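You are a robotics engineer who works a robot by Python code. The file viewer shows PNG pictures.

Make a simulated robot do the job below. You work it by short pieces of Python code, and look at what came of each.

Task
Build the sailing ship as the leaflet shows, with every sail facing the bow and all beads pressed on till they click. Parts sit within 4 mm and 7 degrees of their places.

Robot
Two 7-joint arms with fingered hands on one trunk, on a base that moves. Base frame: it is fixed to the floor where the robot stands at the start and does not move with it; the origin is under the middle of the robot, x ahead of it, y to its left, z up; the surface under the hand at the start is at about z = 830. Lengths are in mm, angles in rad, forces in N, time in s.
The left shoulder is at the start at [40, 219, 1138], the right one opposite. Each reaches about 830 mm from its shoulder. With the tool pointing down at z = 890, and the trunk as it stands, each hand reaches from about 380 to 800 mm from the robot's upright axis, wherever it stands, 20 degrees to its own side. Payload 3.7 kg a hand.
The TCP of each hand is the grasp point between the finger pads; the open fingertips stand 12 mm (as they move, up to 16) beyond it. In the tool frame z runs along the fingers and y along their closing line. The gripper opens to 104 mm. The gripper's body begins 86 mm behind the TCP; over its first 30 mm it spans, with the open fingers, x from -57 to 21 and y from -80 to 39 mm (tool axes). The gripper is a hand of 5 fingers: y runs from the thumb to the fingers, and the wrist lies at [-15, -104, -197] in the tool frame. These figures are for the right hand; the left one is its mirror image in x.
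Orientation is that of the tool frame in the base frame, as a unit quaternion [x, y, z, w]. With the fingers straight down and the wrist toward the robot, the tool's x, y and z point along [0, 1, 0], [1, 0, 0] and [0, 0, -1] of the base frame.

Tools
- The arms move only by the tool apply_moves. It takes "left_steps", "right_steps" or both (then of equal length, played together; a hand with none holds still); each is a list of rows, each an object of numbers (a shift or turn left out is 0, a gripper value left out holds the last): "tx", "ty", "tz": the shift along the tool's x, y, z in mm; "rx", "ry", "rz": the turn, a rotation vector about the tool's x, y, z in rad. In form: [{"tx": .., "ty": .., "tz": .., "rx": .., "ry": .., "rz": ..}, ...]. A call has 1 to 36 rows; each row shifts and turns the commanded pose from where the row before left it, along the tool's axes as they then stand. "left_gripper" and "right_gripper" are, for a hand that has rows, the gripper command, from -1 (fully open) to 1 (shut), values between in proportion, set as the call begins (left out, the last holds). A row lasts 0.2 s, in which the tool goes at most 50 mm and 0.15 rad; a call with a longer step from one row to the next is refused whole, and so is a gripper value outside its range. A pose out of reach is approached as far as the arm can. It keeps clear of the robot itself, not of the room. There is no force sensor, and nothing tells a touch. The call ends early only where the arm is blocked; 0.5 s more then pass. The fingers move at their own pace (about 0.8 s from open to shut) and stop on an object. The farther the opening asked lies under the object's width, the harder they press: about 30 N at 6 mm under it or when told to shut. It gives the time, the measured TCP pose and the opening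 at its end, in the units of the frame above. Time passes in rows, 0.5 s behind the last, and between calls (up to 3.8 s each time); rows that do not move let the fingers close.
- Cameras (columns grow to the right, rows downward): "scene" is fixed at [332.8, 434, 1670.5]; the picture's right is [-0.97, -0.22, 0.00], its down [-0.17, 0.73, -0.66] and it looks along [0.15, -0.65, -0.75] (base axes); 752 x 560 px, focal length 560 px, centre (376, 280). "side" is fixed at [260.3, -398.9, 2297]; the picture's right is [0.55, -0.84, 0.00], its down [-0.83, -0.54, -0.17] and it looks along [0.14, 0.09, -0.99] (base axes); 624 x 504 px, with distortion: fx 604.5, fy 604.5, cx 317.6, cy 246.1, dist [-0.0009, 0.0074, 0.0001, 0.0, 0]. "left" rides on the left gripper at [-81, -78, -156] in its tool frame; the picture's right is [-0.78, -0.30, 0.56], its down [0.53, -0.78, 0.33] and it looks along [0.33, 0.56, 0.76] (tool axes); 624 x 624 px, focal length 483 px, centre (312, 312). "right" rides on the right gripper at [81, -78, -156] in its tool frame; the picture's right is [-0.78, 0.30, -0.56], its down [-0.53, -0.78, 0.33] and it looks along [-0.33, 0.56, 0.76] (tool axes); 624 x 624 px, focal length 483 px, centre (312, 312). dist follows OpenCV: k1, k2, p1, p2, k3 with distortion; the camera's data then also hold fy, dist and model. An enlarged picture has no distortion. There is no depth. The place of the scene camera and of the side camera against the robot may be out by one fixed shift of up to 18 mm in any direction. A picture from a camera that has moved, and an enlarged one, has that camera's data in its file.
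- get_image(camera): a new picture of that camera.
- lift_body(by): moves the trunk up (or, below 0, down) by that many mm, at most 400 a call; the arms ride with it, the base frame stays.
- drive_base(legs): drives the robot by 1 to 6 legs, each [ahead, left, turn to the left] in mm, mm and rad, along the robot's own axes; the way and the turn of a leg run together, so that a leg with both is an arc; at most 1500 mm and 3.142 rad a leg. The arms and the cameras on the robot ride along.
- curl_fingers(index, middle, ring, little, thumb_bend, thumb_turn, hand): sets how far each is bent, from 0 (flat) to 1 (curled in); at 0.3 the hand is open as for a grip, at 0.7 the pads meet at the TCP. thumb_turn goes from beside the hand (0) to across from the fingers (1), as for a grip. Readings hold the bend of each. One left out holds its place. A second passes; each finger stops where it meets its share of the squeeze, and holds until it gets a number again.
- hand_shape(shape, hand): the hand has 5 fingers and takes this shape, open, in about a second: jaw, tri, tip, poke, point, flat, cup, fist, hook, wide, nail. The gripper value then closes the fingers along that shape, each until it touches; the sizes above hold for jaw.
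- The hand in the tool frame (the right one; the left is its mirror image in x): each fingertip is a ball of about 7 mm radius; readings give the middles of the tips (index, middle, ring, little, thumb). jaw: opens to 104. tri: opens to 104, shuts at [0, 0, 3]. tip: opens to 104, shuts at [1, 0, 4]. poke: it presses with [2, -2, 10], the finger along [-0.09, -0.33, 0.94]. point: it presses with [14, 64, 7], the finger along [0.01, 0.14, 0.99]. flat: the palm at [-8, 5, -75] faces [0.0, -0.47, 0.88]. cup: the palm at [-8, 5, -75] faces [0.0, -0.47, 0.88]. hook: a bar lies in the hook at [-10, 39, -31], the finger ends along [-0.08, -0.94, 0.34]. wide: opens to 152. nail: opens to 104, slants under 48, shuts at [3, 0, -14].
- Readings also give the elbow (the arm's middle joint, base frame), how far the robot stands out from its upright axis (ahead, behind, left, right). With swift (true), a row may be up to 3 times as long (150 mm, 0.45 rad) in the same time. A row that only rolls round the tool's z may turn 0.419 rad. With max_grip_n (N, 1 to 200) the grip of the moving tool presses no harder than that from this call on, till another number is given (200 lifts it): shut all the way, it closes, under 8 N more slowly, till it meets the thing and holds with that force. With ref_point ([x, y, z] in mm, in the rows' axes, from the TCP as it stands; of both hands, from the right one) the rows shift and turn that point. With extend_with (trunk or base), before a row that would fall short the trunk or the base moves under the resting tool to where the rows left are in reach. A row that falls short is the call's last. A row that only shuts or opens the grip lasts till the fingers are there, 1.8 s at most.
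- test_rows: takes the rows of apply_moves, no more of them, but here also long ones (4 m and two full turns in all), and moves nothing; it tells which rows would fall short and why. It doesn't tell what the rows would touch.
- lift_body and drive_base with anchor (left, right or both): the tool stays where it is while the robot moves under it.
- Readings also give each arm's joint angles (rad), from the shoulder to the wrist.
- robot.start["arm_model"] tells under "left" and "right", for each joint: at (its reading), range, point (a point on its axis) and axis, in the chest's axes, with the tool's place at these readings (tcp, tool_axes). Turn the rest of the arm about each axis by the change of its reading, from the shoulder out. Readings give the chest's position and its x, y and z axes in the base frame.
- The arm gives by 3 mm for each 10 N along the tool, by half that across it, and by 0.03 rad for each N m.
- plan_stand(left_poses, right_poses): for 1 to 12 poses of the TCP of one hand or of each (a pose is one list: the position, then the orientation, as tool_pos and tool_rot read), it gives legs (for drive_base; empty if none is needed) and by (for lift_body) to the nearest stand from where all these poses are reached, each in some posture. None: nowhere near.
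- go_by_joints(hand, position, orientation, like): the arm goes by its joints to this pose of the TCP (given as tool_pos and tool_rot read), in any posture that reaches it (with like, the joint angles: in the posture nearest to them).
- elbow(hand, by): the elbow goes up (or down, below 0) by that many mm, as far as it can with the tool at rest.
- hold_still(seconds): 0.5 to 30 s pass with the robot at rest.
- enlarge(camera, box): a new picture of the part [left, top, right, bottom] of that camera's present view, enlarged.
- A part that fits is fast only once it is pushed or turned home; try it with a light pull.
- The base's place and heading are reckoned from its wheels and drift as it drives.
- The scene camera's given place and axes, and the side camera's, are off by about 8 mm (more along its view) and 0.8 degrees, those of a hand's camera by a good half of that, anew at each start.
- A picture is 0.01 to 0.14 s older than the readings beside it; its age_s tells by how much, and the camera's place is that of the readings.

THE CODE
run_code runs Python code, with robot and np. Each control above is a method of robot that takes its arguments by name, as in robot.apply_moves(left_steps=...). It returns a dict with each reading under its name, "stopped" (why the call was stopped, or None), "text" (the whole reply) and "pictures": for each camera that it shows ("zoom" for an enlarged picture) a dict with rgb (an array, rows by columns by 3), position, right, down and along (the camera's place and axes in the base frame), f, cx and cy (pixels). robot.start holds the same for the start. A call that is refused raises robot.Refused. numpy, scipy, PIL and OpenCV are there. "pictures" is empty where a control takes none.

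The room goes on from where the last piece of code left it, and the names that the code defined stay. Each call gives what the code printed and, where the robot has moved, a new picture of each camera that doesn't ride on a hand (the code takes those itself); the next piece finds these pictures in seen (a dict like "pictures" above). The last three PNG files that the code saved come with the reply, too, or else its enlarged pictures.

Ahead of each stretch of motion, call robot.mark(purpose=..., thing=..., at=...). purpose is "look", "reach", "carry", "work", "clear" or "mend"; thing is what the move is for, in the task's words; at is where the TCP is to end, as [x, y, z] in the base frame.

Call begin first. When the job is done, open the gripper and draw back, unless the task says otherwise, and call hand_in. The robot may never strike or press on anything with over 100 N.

Request:
begin()

```text
The code runs in /workdir/runs/start0.
time: 0.0
left_tool_pos: [359.5, -4.0, 1042.4]
left_tool_rot: [0.708, 0.706, -0.001, -0.001]
left_width: 103.5
left_shape: jaw
left_bend: [0.3, 0.3, 0.3, 0.3, 0.3, 0.97]
left_fingertips: [[-5.9, 58.8, 1.8], [10.8, 58.6, 3.6], [28.8, 60.0, 0.0], [43.2, 57.3, -18.7], [-0.3, -58.7, 1.6]]
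left_joint angles: [1.735, 0.283, -1.325, 2.192, 1.237, -1.909, 1.796]
left_elbow: [345.1, 289.7, 1193.9]
right_tool_pos: [350.9, -408.0, 1135.3]
right_tool_rot: [0.707, 0.707, 0.0, -0.001]
right_width: 103.9
right_shape: jaw
right_bend: [0.3, 0.3, 0.3, 0.3, 0.3, 0.97]
right_fingertips: [[5.7, 58.2, 2.7], [-10.8, 59.3, 4.2], [-28.6, 59.1, 0.4], [-43.5, 56.6, -19.5], [-0.5, -58.7, 2.1]]
right_joint angles: [0.569, 1.484, 0.25, 2.059, 1.574, -1.765, 0.475]
right_elbow: [68.3, -535.2, 1131.5]
trunk travel left (down, up): [-375.0, 96.0]
robot x, y, heading: [1.5, 1.0, -0.0]
stands out: [437.0, 360.0, 355.0, 604.0]
chest position: [1.5, -2.1, 1135.8]
chest axes: [[1.0, 0.0, -0.0011], [0.0, 1.0, 0.0019], [0.0011, -0.0019, 1.0]]
at 0 s; pictures: scene, side
```

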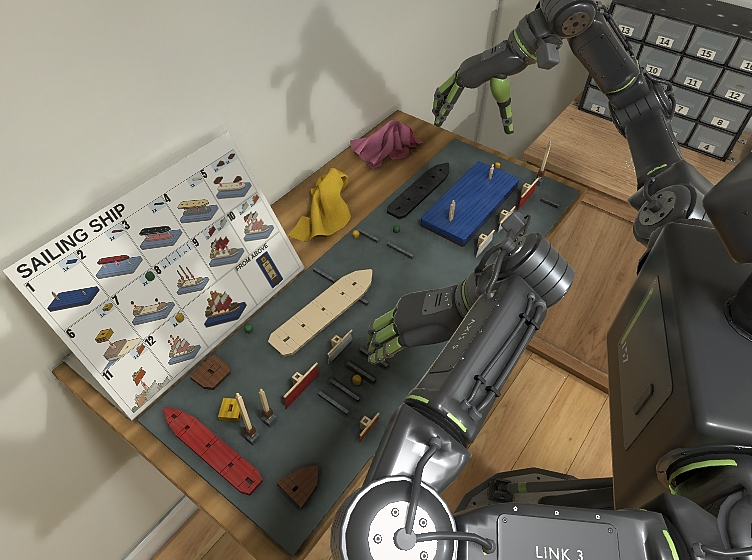

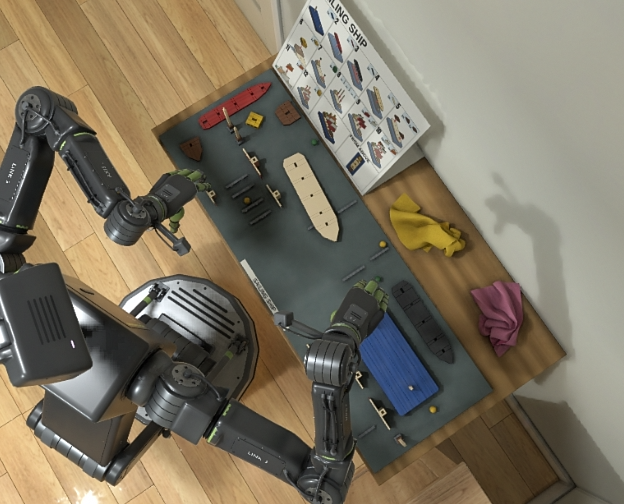

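```python
from PIL import Image
import os
print(os.getcwd())
print(robot.start.keys())
def save(rgb,name): Image.fromarray(np.asarray(rgb).astype(np.uint8)).save(name)
r=robot.enlarge(camera="scene",box=[0,120,320,430])
z=r['pictures']['zoom']; print({k:(v if k!='rgb' else v.shape) for k,v in z.items()})
save(z['rgb'],'leaf.png')
r=robot.enlarge(camera="side",box=[260,0,440,200])
z=r['pictures']['zoom']; print({k:(v if k!='rgb' else v.shape) for k,v in z.items()})
save(z['rgb'],'leaf2.png')
print(robot.start['arm_model'])
```

```text
/workdir/runs/start0
dict_keys(['stopped', 'text', 'time', 'left_tool_pos', 'left_tool_rot', 'left_width', 'left_shape', 'left_bend', 'left_fingertips', 'left_joint angles', 'left_elbow', 'right_tool_pos', 'right_tool_rot', 'right_width', 'right_shape', 'right_bend', 'right_fingertips', 'right_joint angles', 'right_elbow', 'trunk travel left (down, up)', 'robot x, y, heading', 'stands out', 'chest position', 'chest axes', 'pictures', 'arm_model'])
{'position': array([ 332.8,  434. , 1670.5]), 'right': array([-0.975 , -0.2222,  0.    ]), 'down': array([-0.1661,  0.7291, -0.664 ]), 'along': array([ 0.1475, -0.6474, -0.7478]), 'f': 1012.5, 'cx': 679.2, 'cy': 289.0, 'age_s': 0.111, 'rgb': (560, 752, 3)}
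{'position': array([ 260.3, -398.9, 2297. ]), 'right': array([ 0.5452, -0.8383,  0.    ]), 'down': array([-0.8259, -0.5372, -0.1712]), 'along': array([ 0.1435,  0.0933, -0.9852]), 'f': 1519.8, 'cx': 230.5, 'cy': 618.7, 'age_s': 0.119, 'rgb': (503, 624, 3)}
{'left': {'at': [1.73503, 0.28274, -1.32401, 2.19266, 1.23761, -1.90991, 1.79525], 'range': [[-1.15192, 2.96706], [-0.40143, 2.56563], [-2.56563, 2.56563], [0.03491, 2.51327], [-2.86234, 2.86234], [-2.00713, 2.00713], [-3.00197, 3.00197]], 'point': [[38.8, 152.8, 0.3], [38.8, 221.3, 0.2], [128.9, 247.9, 15.2], [343.8, 291.3, 55.9], [327.4, 198.8, 75.1], [254.2, 15.9, 103.3], [287.3, 15.7, 59.4]], 'axis': [[0.0, -1.0, 0.0019], [-0.1646, 0.0019, 0.9864], [-0.9472, -0.2792, -0.1575], [0.2268, -0.2364, -0.9448], [0.3677, 0.9191, -0.1417], [-0.7781, 0.2206, -0.5882], [-0.6026, 0.0022, 0.798]], 'slides': [False, False, False, False, False, False, False], 'tcp': [358.8, 0.3, -93.8], 'tool_axes': [[-0.0002, 1.0, -0.0029], [1.0, 0.0003, 0.001], [0.001, -0.0029, -1.0]]}, 'right': {'at': [0.5695, 1.48405, 0.24993, 2.05949, 1.57464, -1.76453, 0.47456], 'range': [[-1.15192, 2.96706], [-0.40143, 2.56563], [-2.56563, 2.56563], [0.03491, 2.51327], [-2.86234, 2.86234], [-2.00713, 2.00713], [-3.00197, 3.00197]], 'point': [[38.8, -148.5, 0.9], [38.8, -217.0, 1.0], [43.3, -311.8, -5.7], [67.3, -533.4, -6.9], [128.9, -509.0, 62.3], [244.5, -419.4, 197.4], [277.6, -419.5, 153.5]], 'axis': [[0.0, -1.0, 0.0019], [-0.8416, -0.001, -0.5402], [0.0468, -0.9964, -0.071], [-0.7295, -0.0826, 0.6789], [0.5805, 0.4501, 0.6785], [0.3645, -0.8888, 0.2778], [0.6027, -0.0022, -0.798]], 'slides': [False, False, False, False, False, False, False], 'tcp': [349.2, -405.0, 0.3], 'tool_axes': [[0.0002, 1.0, -0.0027], [1.0, -0.0002, 0.0011], [0.0011, -0.0027, -1.0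]]}}
at 0 s; pictures: leaf.png, leaf2.png
```

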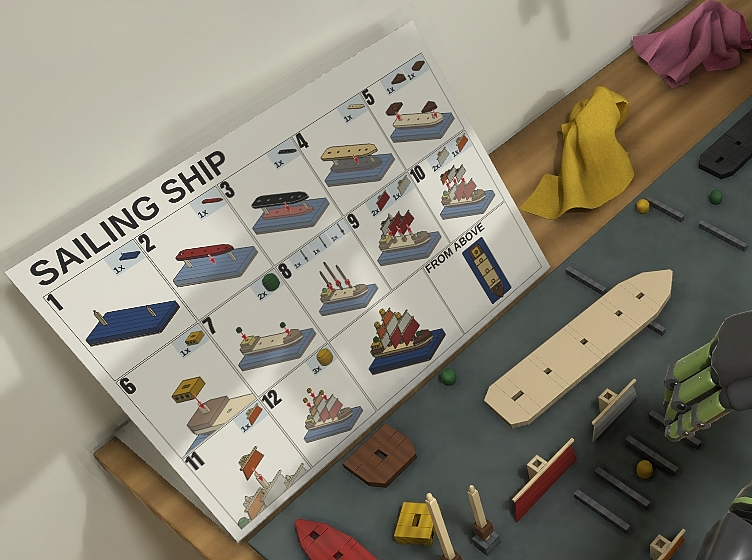

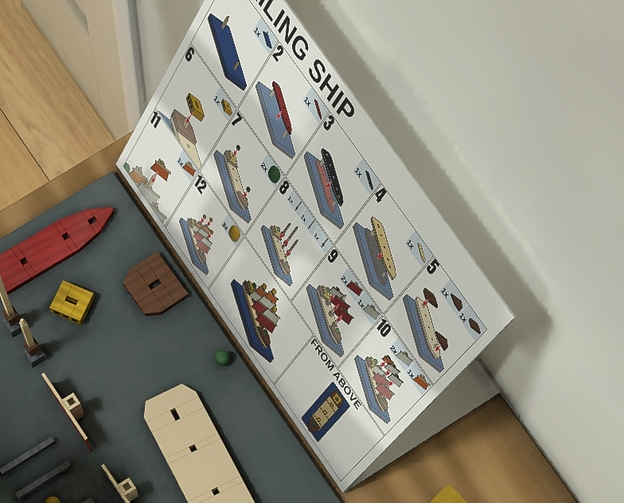

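```python
import cv2
def zoom(cam,box):
    return robot.enlarge(camera=cam,box=[int(b) for b in box])['pictures']['zoom']
def ray(c,u,v):
    d=np.array(c['along'])+np.array(c['right'])*(u-c['cx'])/c['f']+np.array(c['down'])*(v-c['cy'])/c.get('fy',c['f'])
    return np.array(c['position'],float),d/np.linalg.norm(d)
def proj(c,P):
    P=np.asarray(P,float)-np.array(c['position'])
    z=P@np.array(c['along'])
    return np.stack([c['cx']+c['f']*(P@np.array(c['right']))/z, c['cy']+c.get('fy',c['f'])*(P@np.array(c['down']))/z],-1)
def onz(c,u,v,z):
    o,d=ray(c,u,v); return o+d*(z-o[2])/d[2]
S0=robot.start['pictures']['scene']; D0=robot.start['pictures']['side']
print({k:v for k,v in D0.items() if k!='rgb'})
def mosaic(cam,base,box,k=6):
    # big image at k-times the base camera
    H,W=base['rgb'].shape[:2]
    tw,th=W//k,H//k
    out=np.zeros(((box[3]-box[1])*k,(box[2]-box[0])*k,3),np.uint8)
    big=dict(base); big.pop('dist',None); big['f']=base['f']*k; big['fy']=big['f']
    big['cx']=(base['cx']-box[0])*k; big['cy']=(base['cy']-box[1])*k
    for y in range(box[1],box[3],th-8):
        for x in range(box[0],box[2],tw-8):
            x0=min(x,W-tw); y0=min(y,H-th)
            z=zoom(cam,[x0,y0,x0+tw,y0+th])
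            s=big['f']/z['f']
            M=np.array([[s,0,big['cx']-s*z['cx']+0.5*s-0.5],[0,s,big['cy']-s*z['cy']+0.5*s-0.5]])
            w=cv2.warpAffine(z['rgb'],M,(out.shape[1],out.shape[0]),flags=cv2.INTER_CUBIC)
            m=np.zeros(z['rgb'].shape[:2],np.uint8); m[3:-3,3:-3]=255
            m=cv2.warpAffine(m,M,(out.shape[1],out.shape[0]))>250
            out[m]=w[m]
    big['rgb']=out
    return big
SB=mosaic('scene',S0,[0,110,620,560])
save(SB['rgb'],'scene_big.png')
print(SB['rgb'].shape)
# rectify leaflet
src=np.float32([[3,271],[229,129],[304,268],[133,420]])
src=(src-np.array([0,110]))*6
dst=np.float32([[0,0],[2100,0],[2100,1500],[0,1500]])
Hm=cv2.getPerspectiveTransform(np.float32(src),dst)
L=cv2.warpPerspective(SB['rgb'],Hm,(2100,1500),flags=cv2.INTER_CUBIC)
save(L,'leaf_rect.png')
```

```text
{'position': array([ 260.3, -398.9, 2297. ]), 'right': array([ 0.5452, -0.8383,  0.    ]), 'down': array([-0.8259, -0.5372, -0.1712]), 'along': array([ 0.1435,  0.0933, -0.9852]), 'f': 604.5, 'cx': 317.6, 'cy': 246.1, 'fy': 604.5, 'dist': array([-0.0009,  0.0074,  0.0001,  0.    ,  0.    ]), 'model': 'radial', 'age_s': 0.119}
(2700, 3720, 3)
at 0 s; pictures: none, as the robot has not moved
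```

View /workdir/runs/start0/leaf_rect.png

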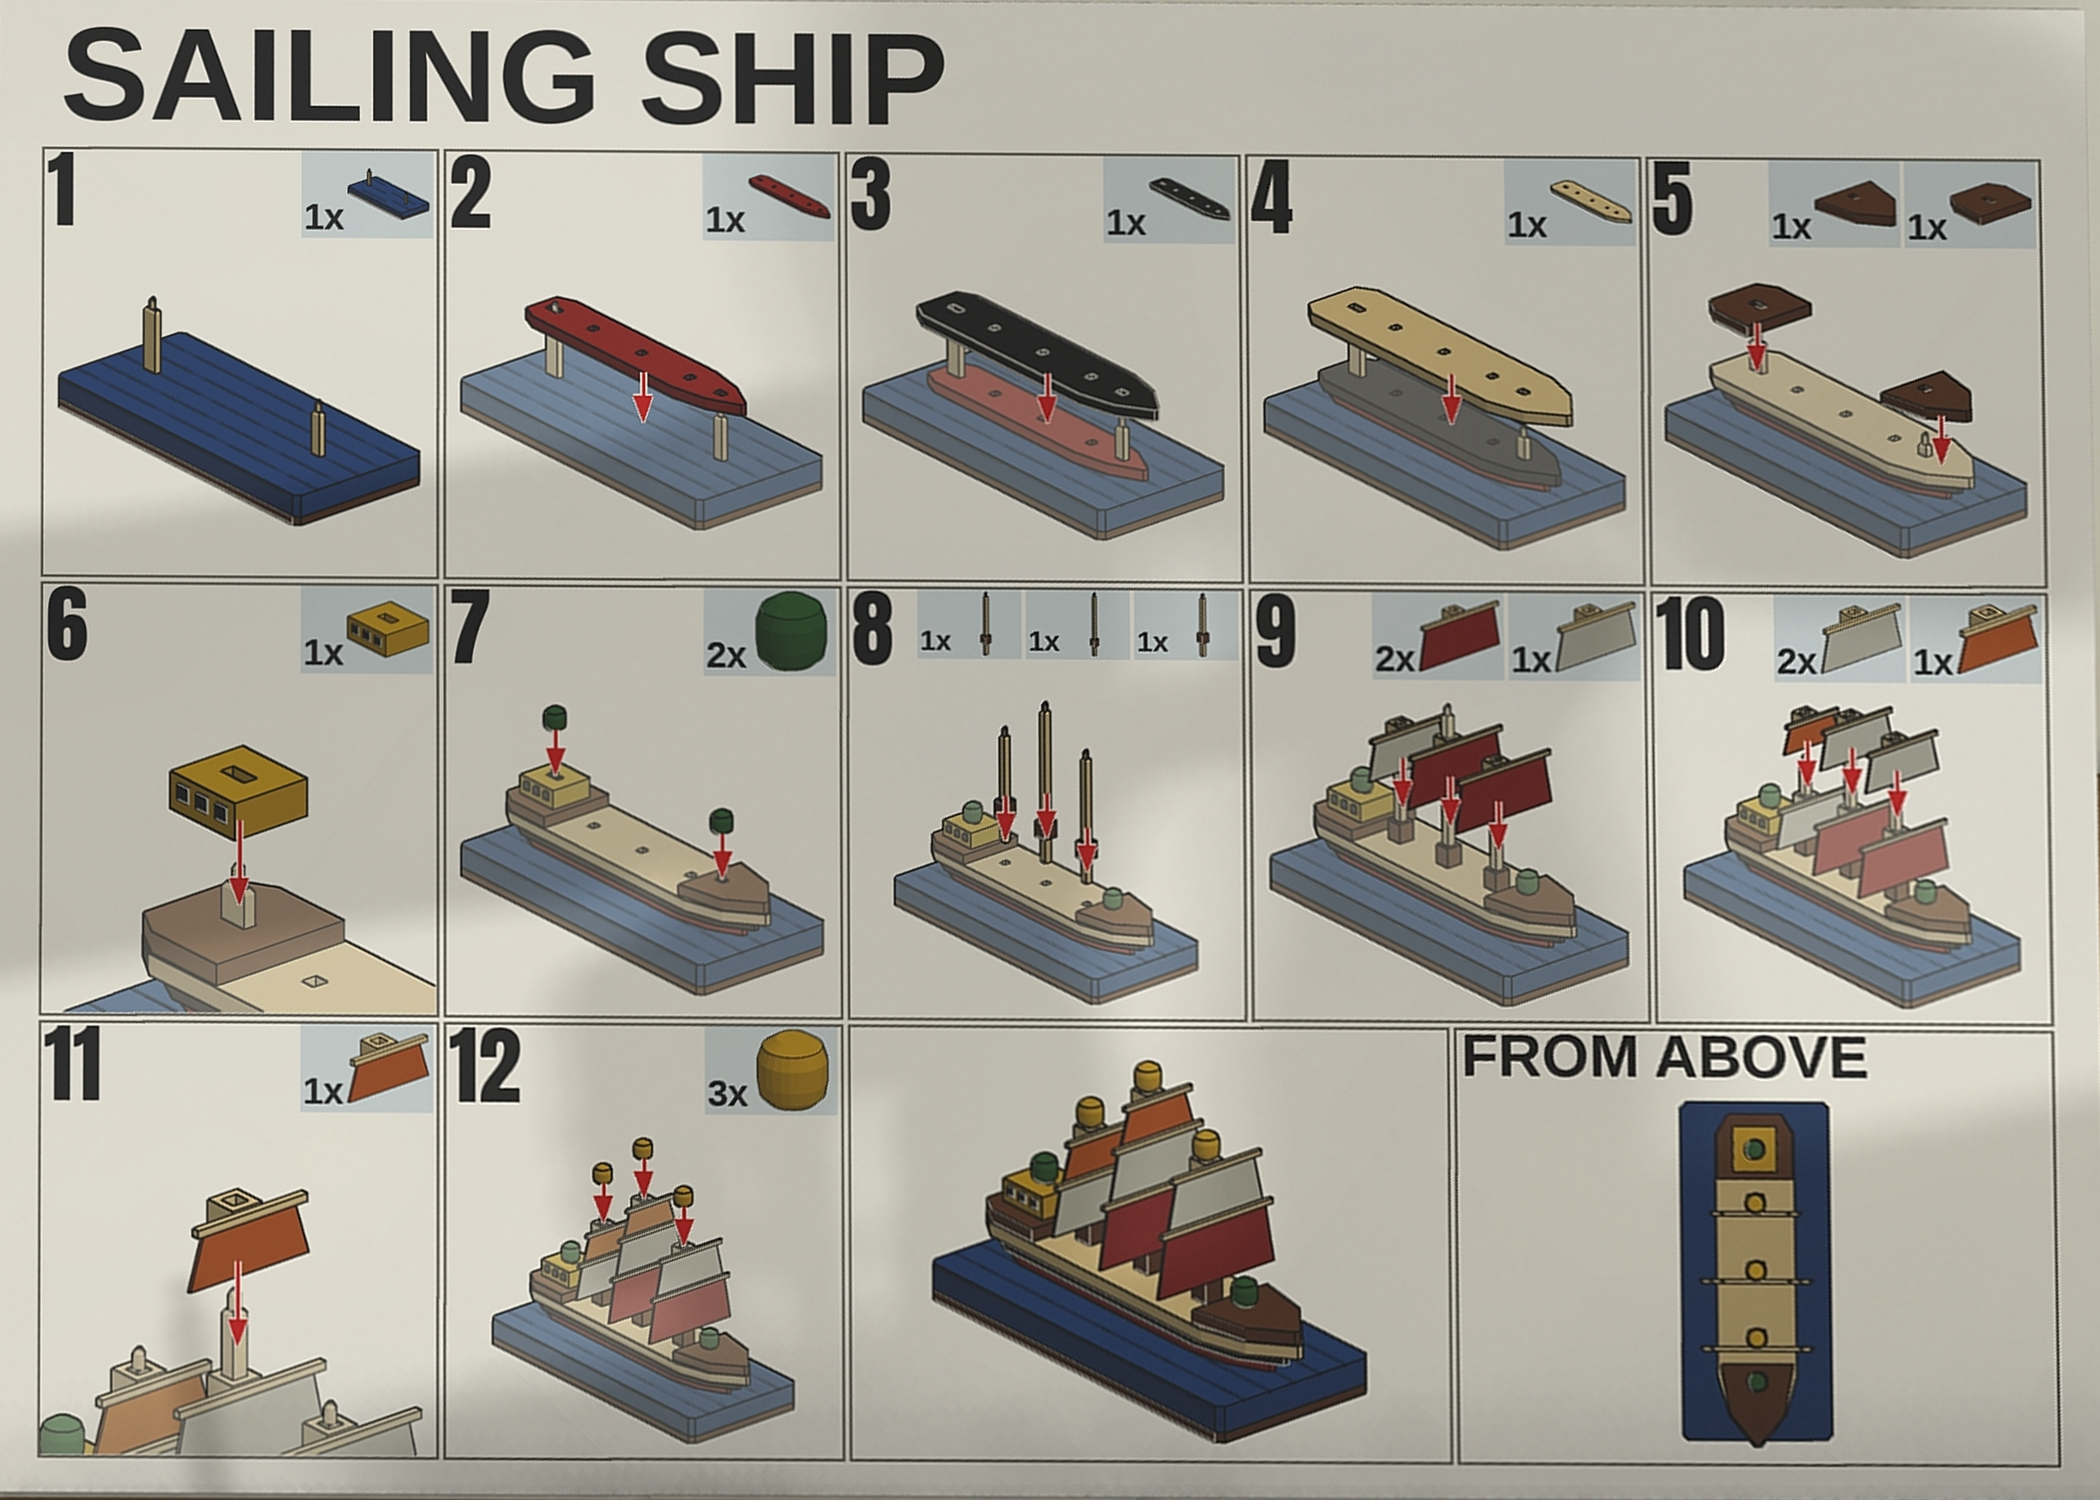

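View /workdir/runs/start0/scene_big.png

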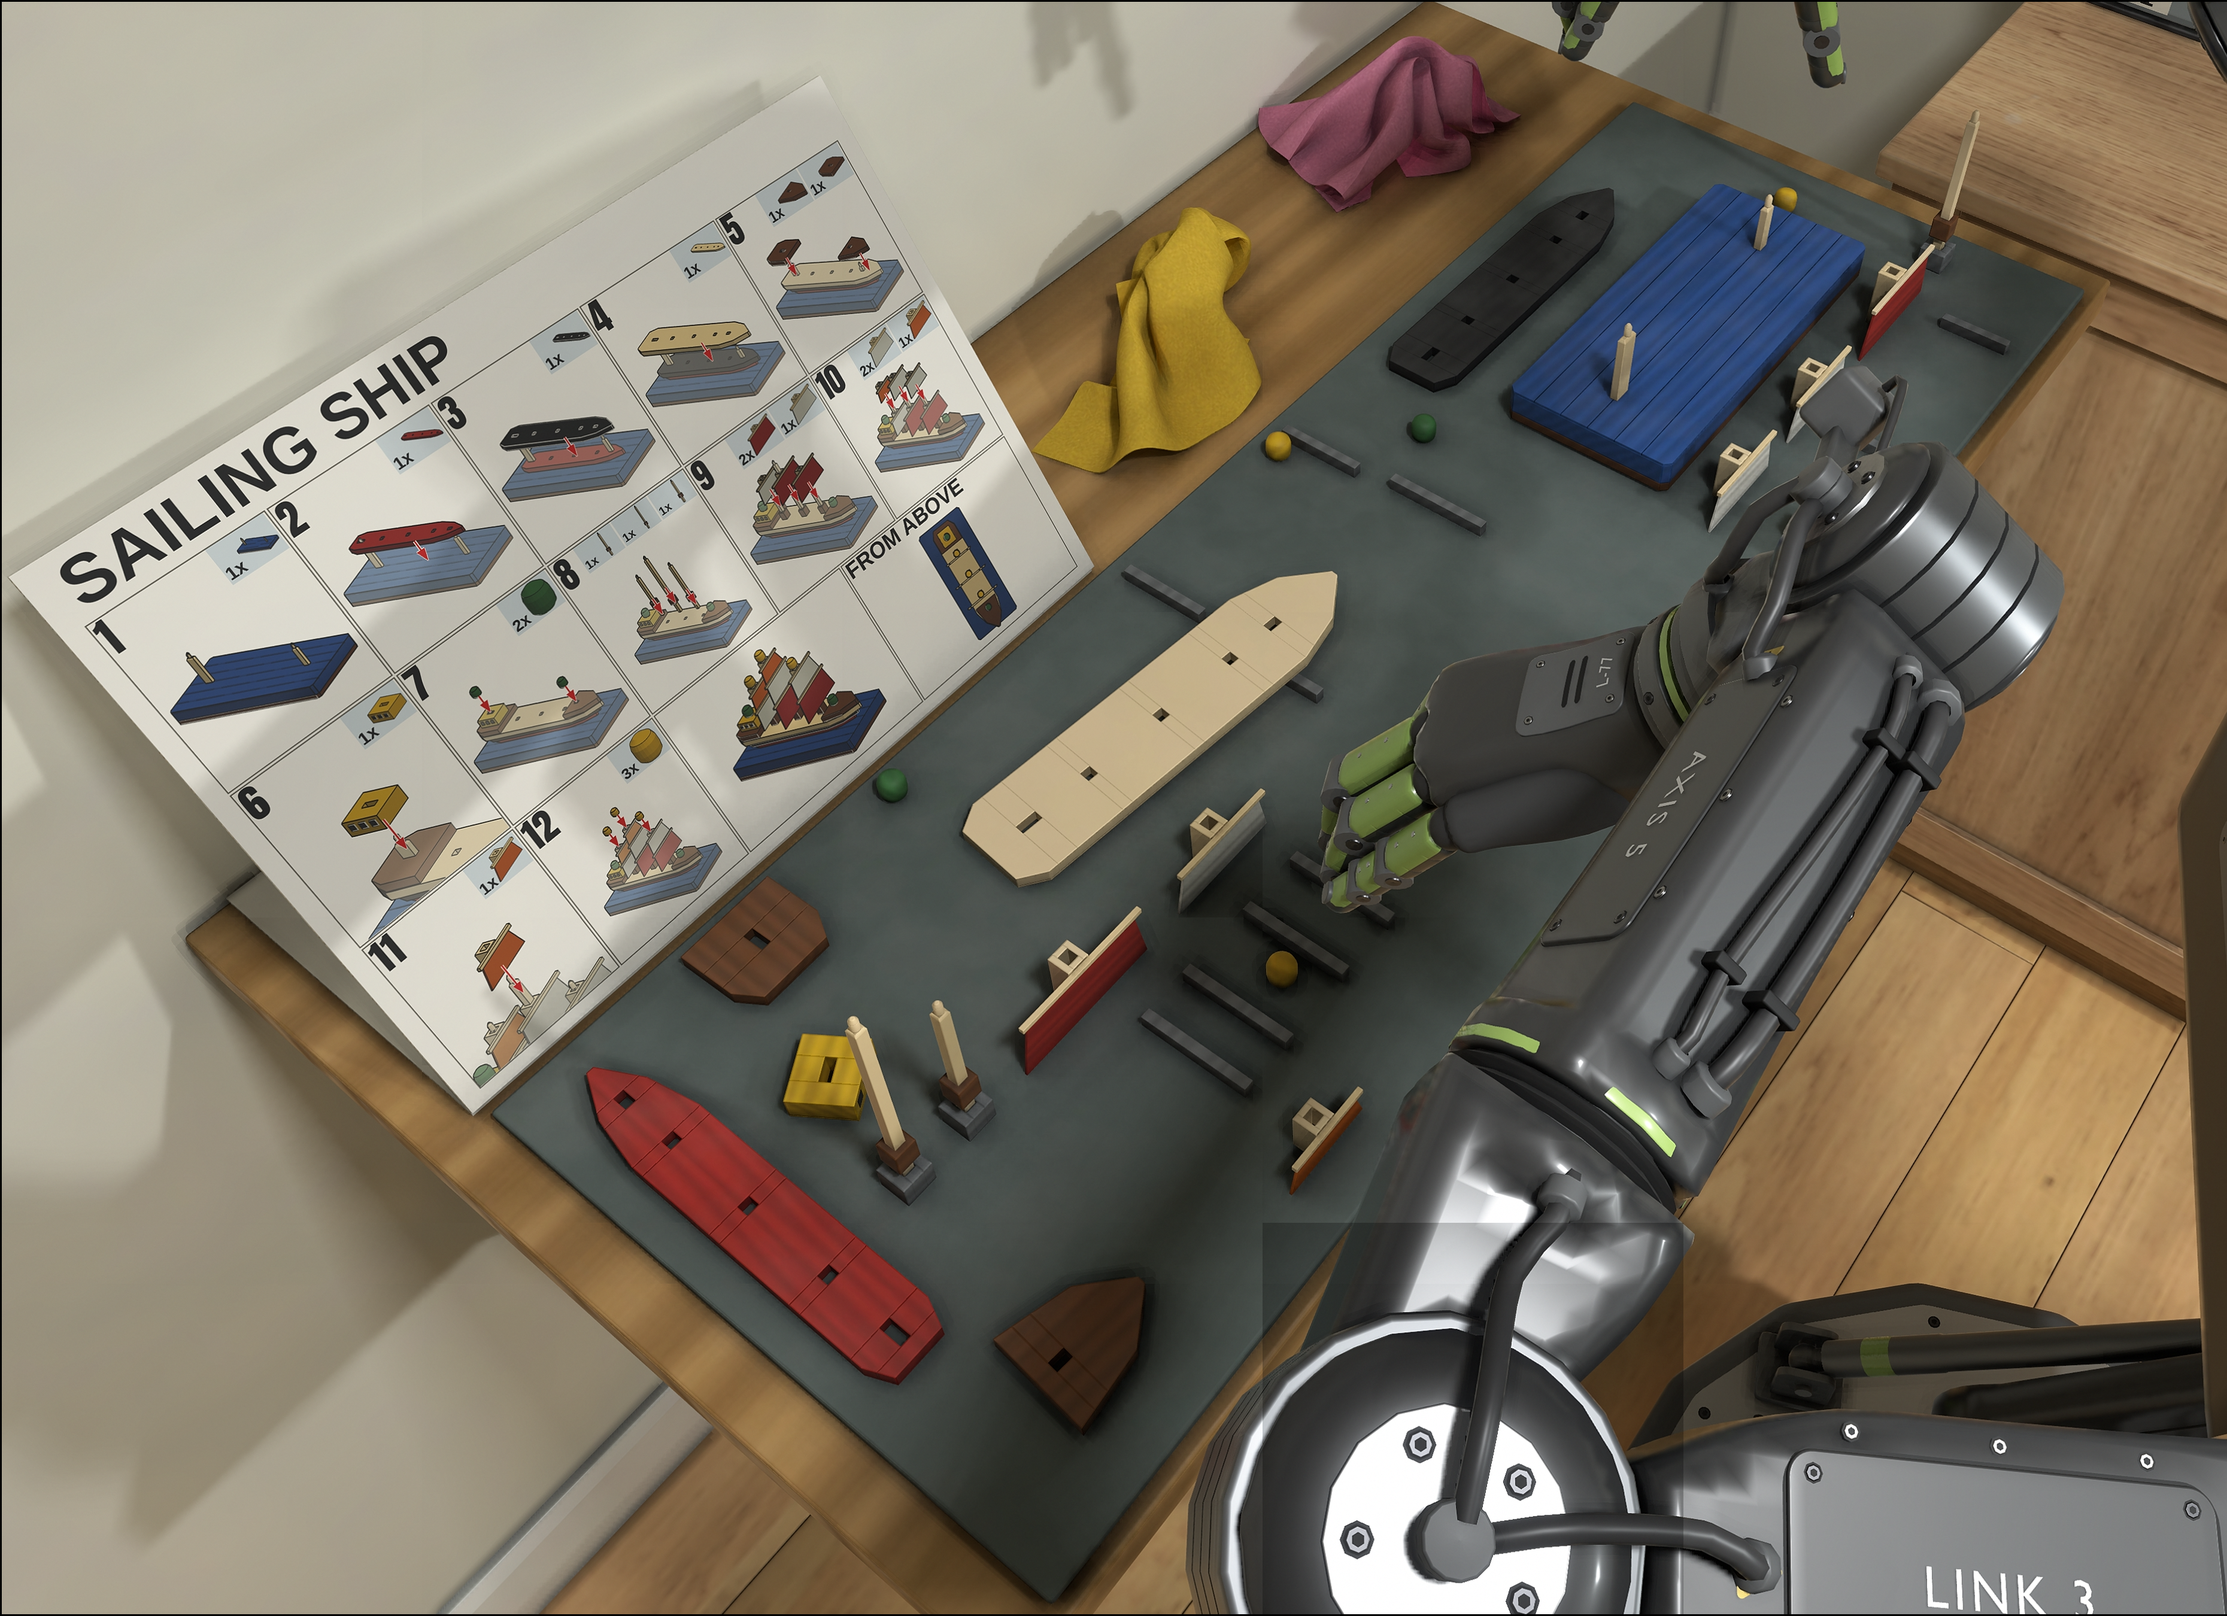

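```python
DB=mosaic('side',D0,[140,50,520,490])
save(DB['rgb'],'side_big.png')
L0=robot.get_image(camera='left')['pictures']['left']
R0=robot.get_image(camera='right')['pictures']['right']
save(L0['rgb'],'l.png');save(R0['rgb'],'r.png')
for c in (L0,R0): print({k:v for k,v in c.items() if k!='rgb'})
```

```text
{'position': array([ 285.1,  -84.9, 1198.4]), 'right': array([-0.2951, -0.7767, -0.5564]), 'down': array([-0.7784,  0.5332, -0.3314]), 'along': array([ 0.5541,  0.3353, -0.762 ]), 'f': 483.3, 'cx': 312.0, 'cy': 312.0, 'age_s': 0.112}
{'position': array([ 274.3, -327.3, 1291. ]), 'right': array([ 0.2959, -0.7767,  0.556 ]), 'down': array([-0.7764, -0.5346, -0.3338]), 'along': array([ 0.5566, -0.3329, -0.7612]), 'f': 483.3, 'cx': 312.0, 'cy': 312.0, 'age_s': 0.124}
at 0 s; pictures: l.png, r.png
```

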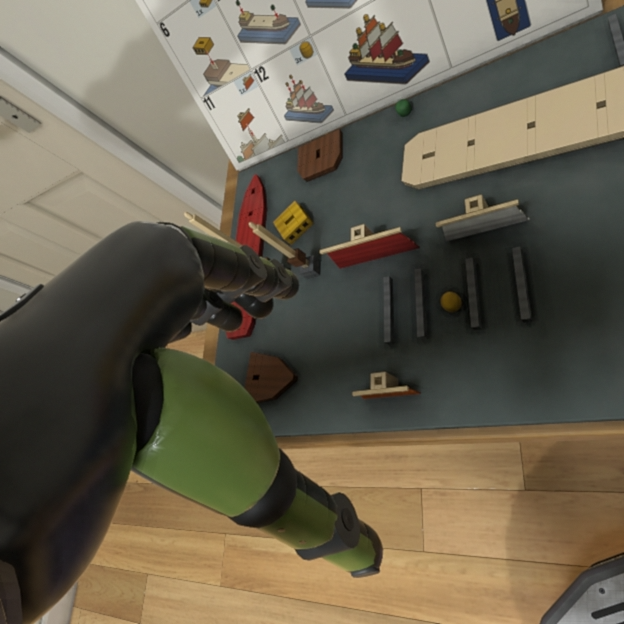

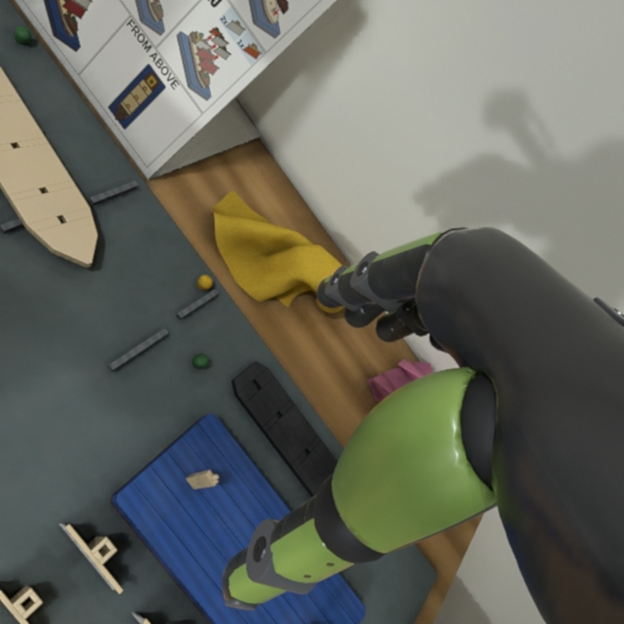

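View /workdir/runs/start0/side_big.png

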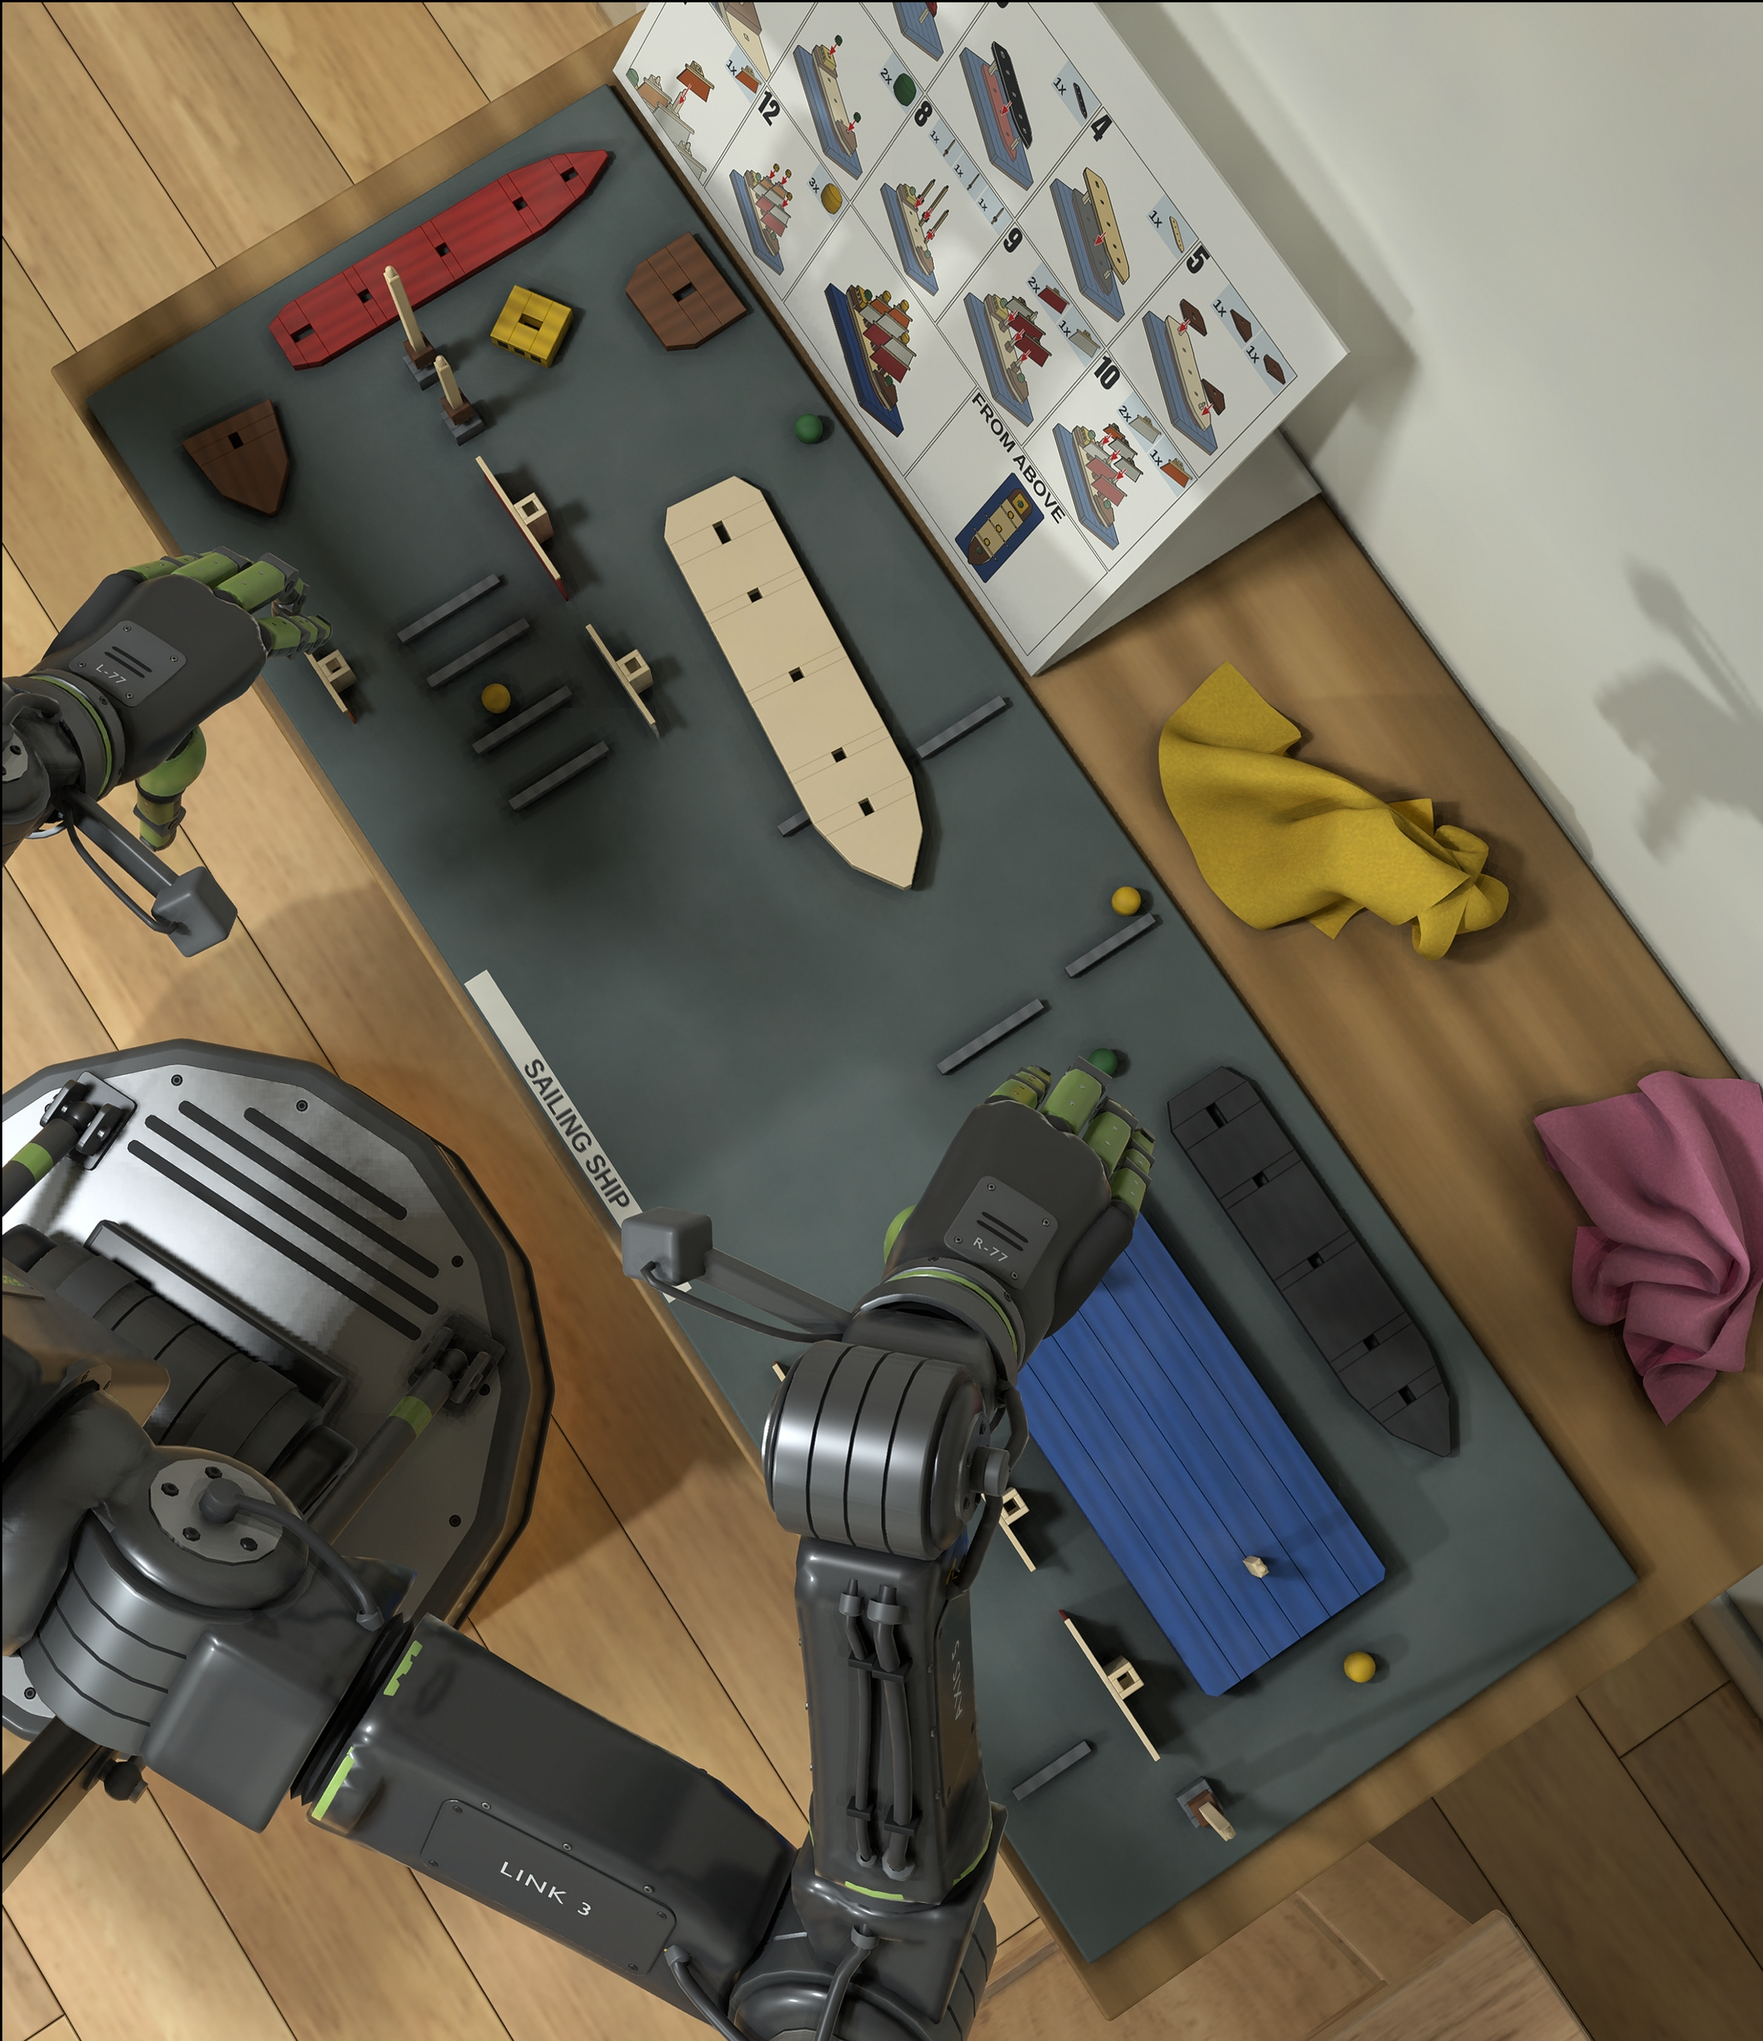

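```python
import time
LB=mosaic('left',L0,[0,0,624,624],k=3)
RB=mosaic('right',R0,[0,0,624,624],k=3)
save(LB['rgb'],'left_big.png'); save(RB['rgb'],'right_big.png')
def ortho(c,z,x0,x1,y0,y1,s=1.5,grid=50):
    # picture: up = +x, left = +y
    H=int((x1-x0)*s);W=int((y1-y0)*s)
    X=x1-(np.arange(H)+.5)/s; Y=y1-(np.arange(W)+.5)/s
    P=np.stack([*np.meshgrid(X,Y,indexing='ij'),np.full((H,W),z)],-1)
    uv=proj(c,P).astype(np.float32)
    im=cv2.remap(c['rgb'],uv[...,0]-.5,uv[...,1]-.5,cv2.INTER_CUBIC)
    if grid:
        ov=im.copy()
        for x in range(int(np.ceil(x0/grid)*grid),int(x1)+1,grid):
            r=int((x1-x)*s); cv2.line(ov,(0,r),(W,r),(0,255,255),1); cv2.putText(im,str(x),(2,r-2),0,.45,(255,255,0),1);cv2.putText(ov,str(x),(2,r-2),0,.45,(255,255,0),1)
        for y in range(int(np.ceil(y0/grid)*grid),int(y1)+1,grid):
            r=int((y1-y)*s); cv2.line(ov,(r,0),(r,H),(0,255,255),1); cv2.putText(im,str(y),(r+2,12),0,.45,(255,255,0),1);cv2.putText(ov,str(y),(r+2,12),0,.45,(255,255,0),1)
        im=cv2.addWeighted(im,.7,ov,.3,0)
    return im
a=ortho(DB,835,250,750,-850,400); b=ortho(SB,835,250,750,-850,400)
save(np.vstack([a,b]),'o1.png')
a=ortho(LB,835,250,750,-850,400); b=ortho(RB,835,250,750,-850,400)
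save(np.vstack([a,b]),'o2.png')
```

```text
at 0 s; pictures: right_big.png, o1.png, o2.png
```

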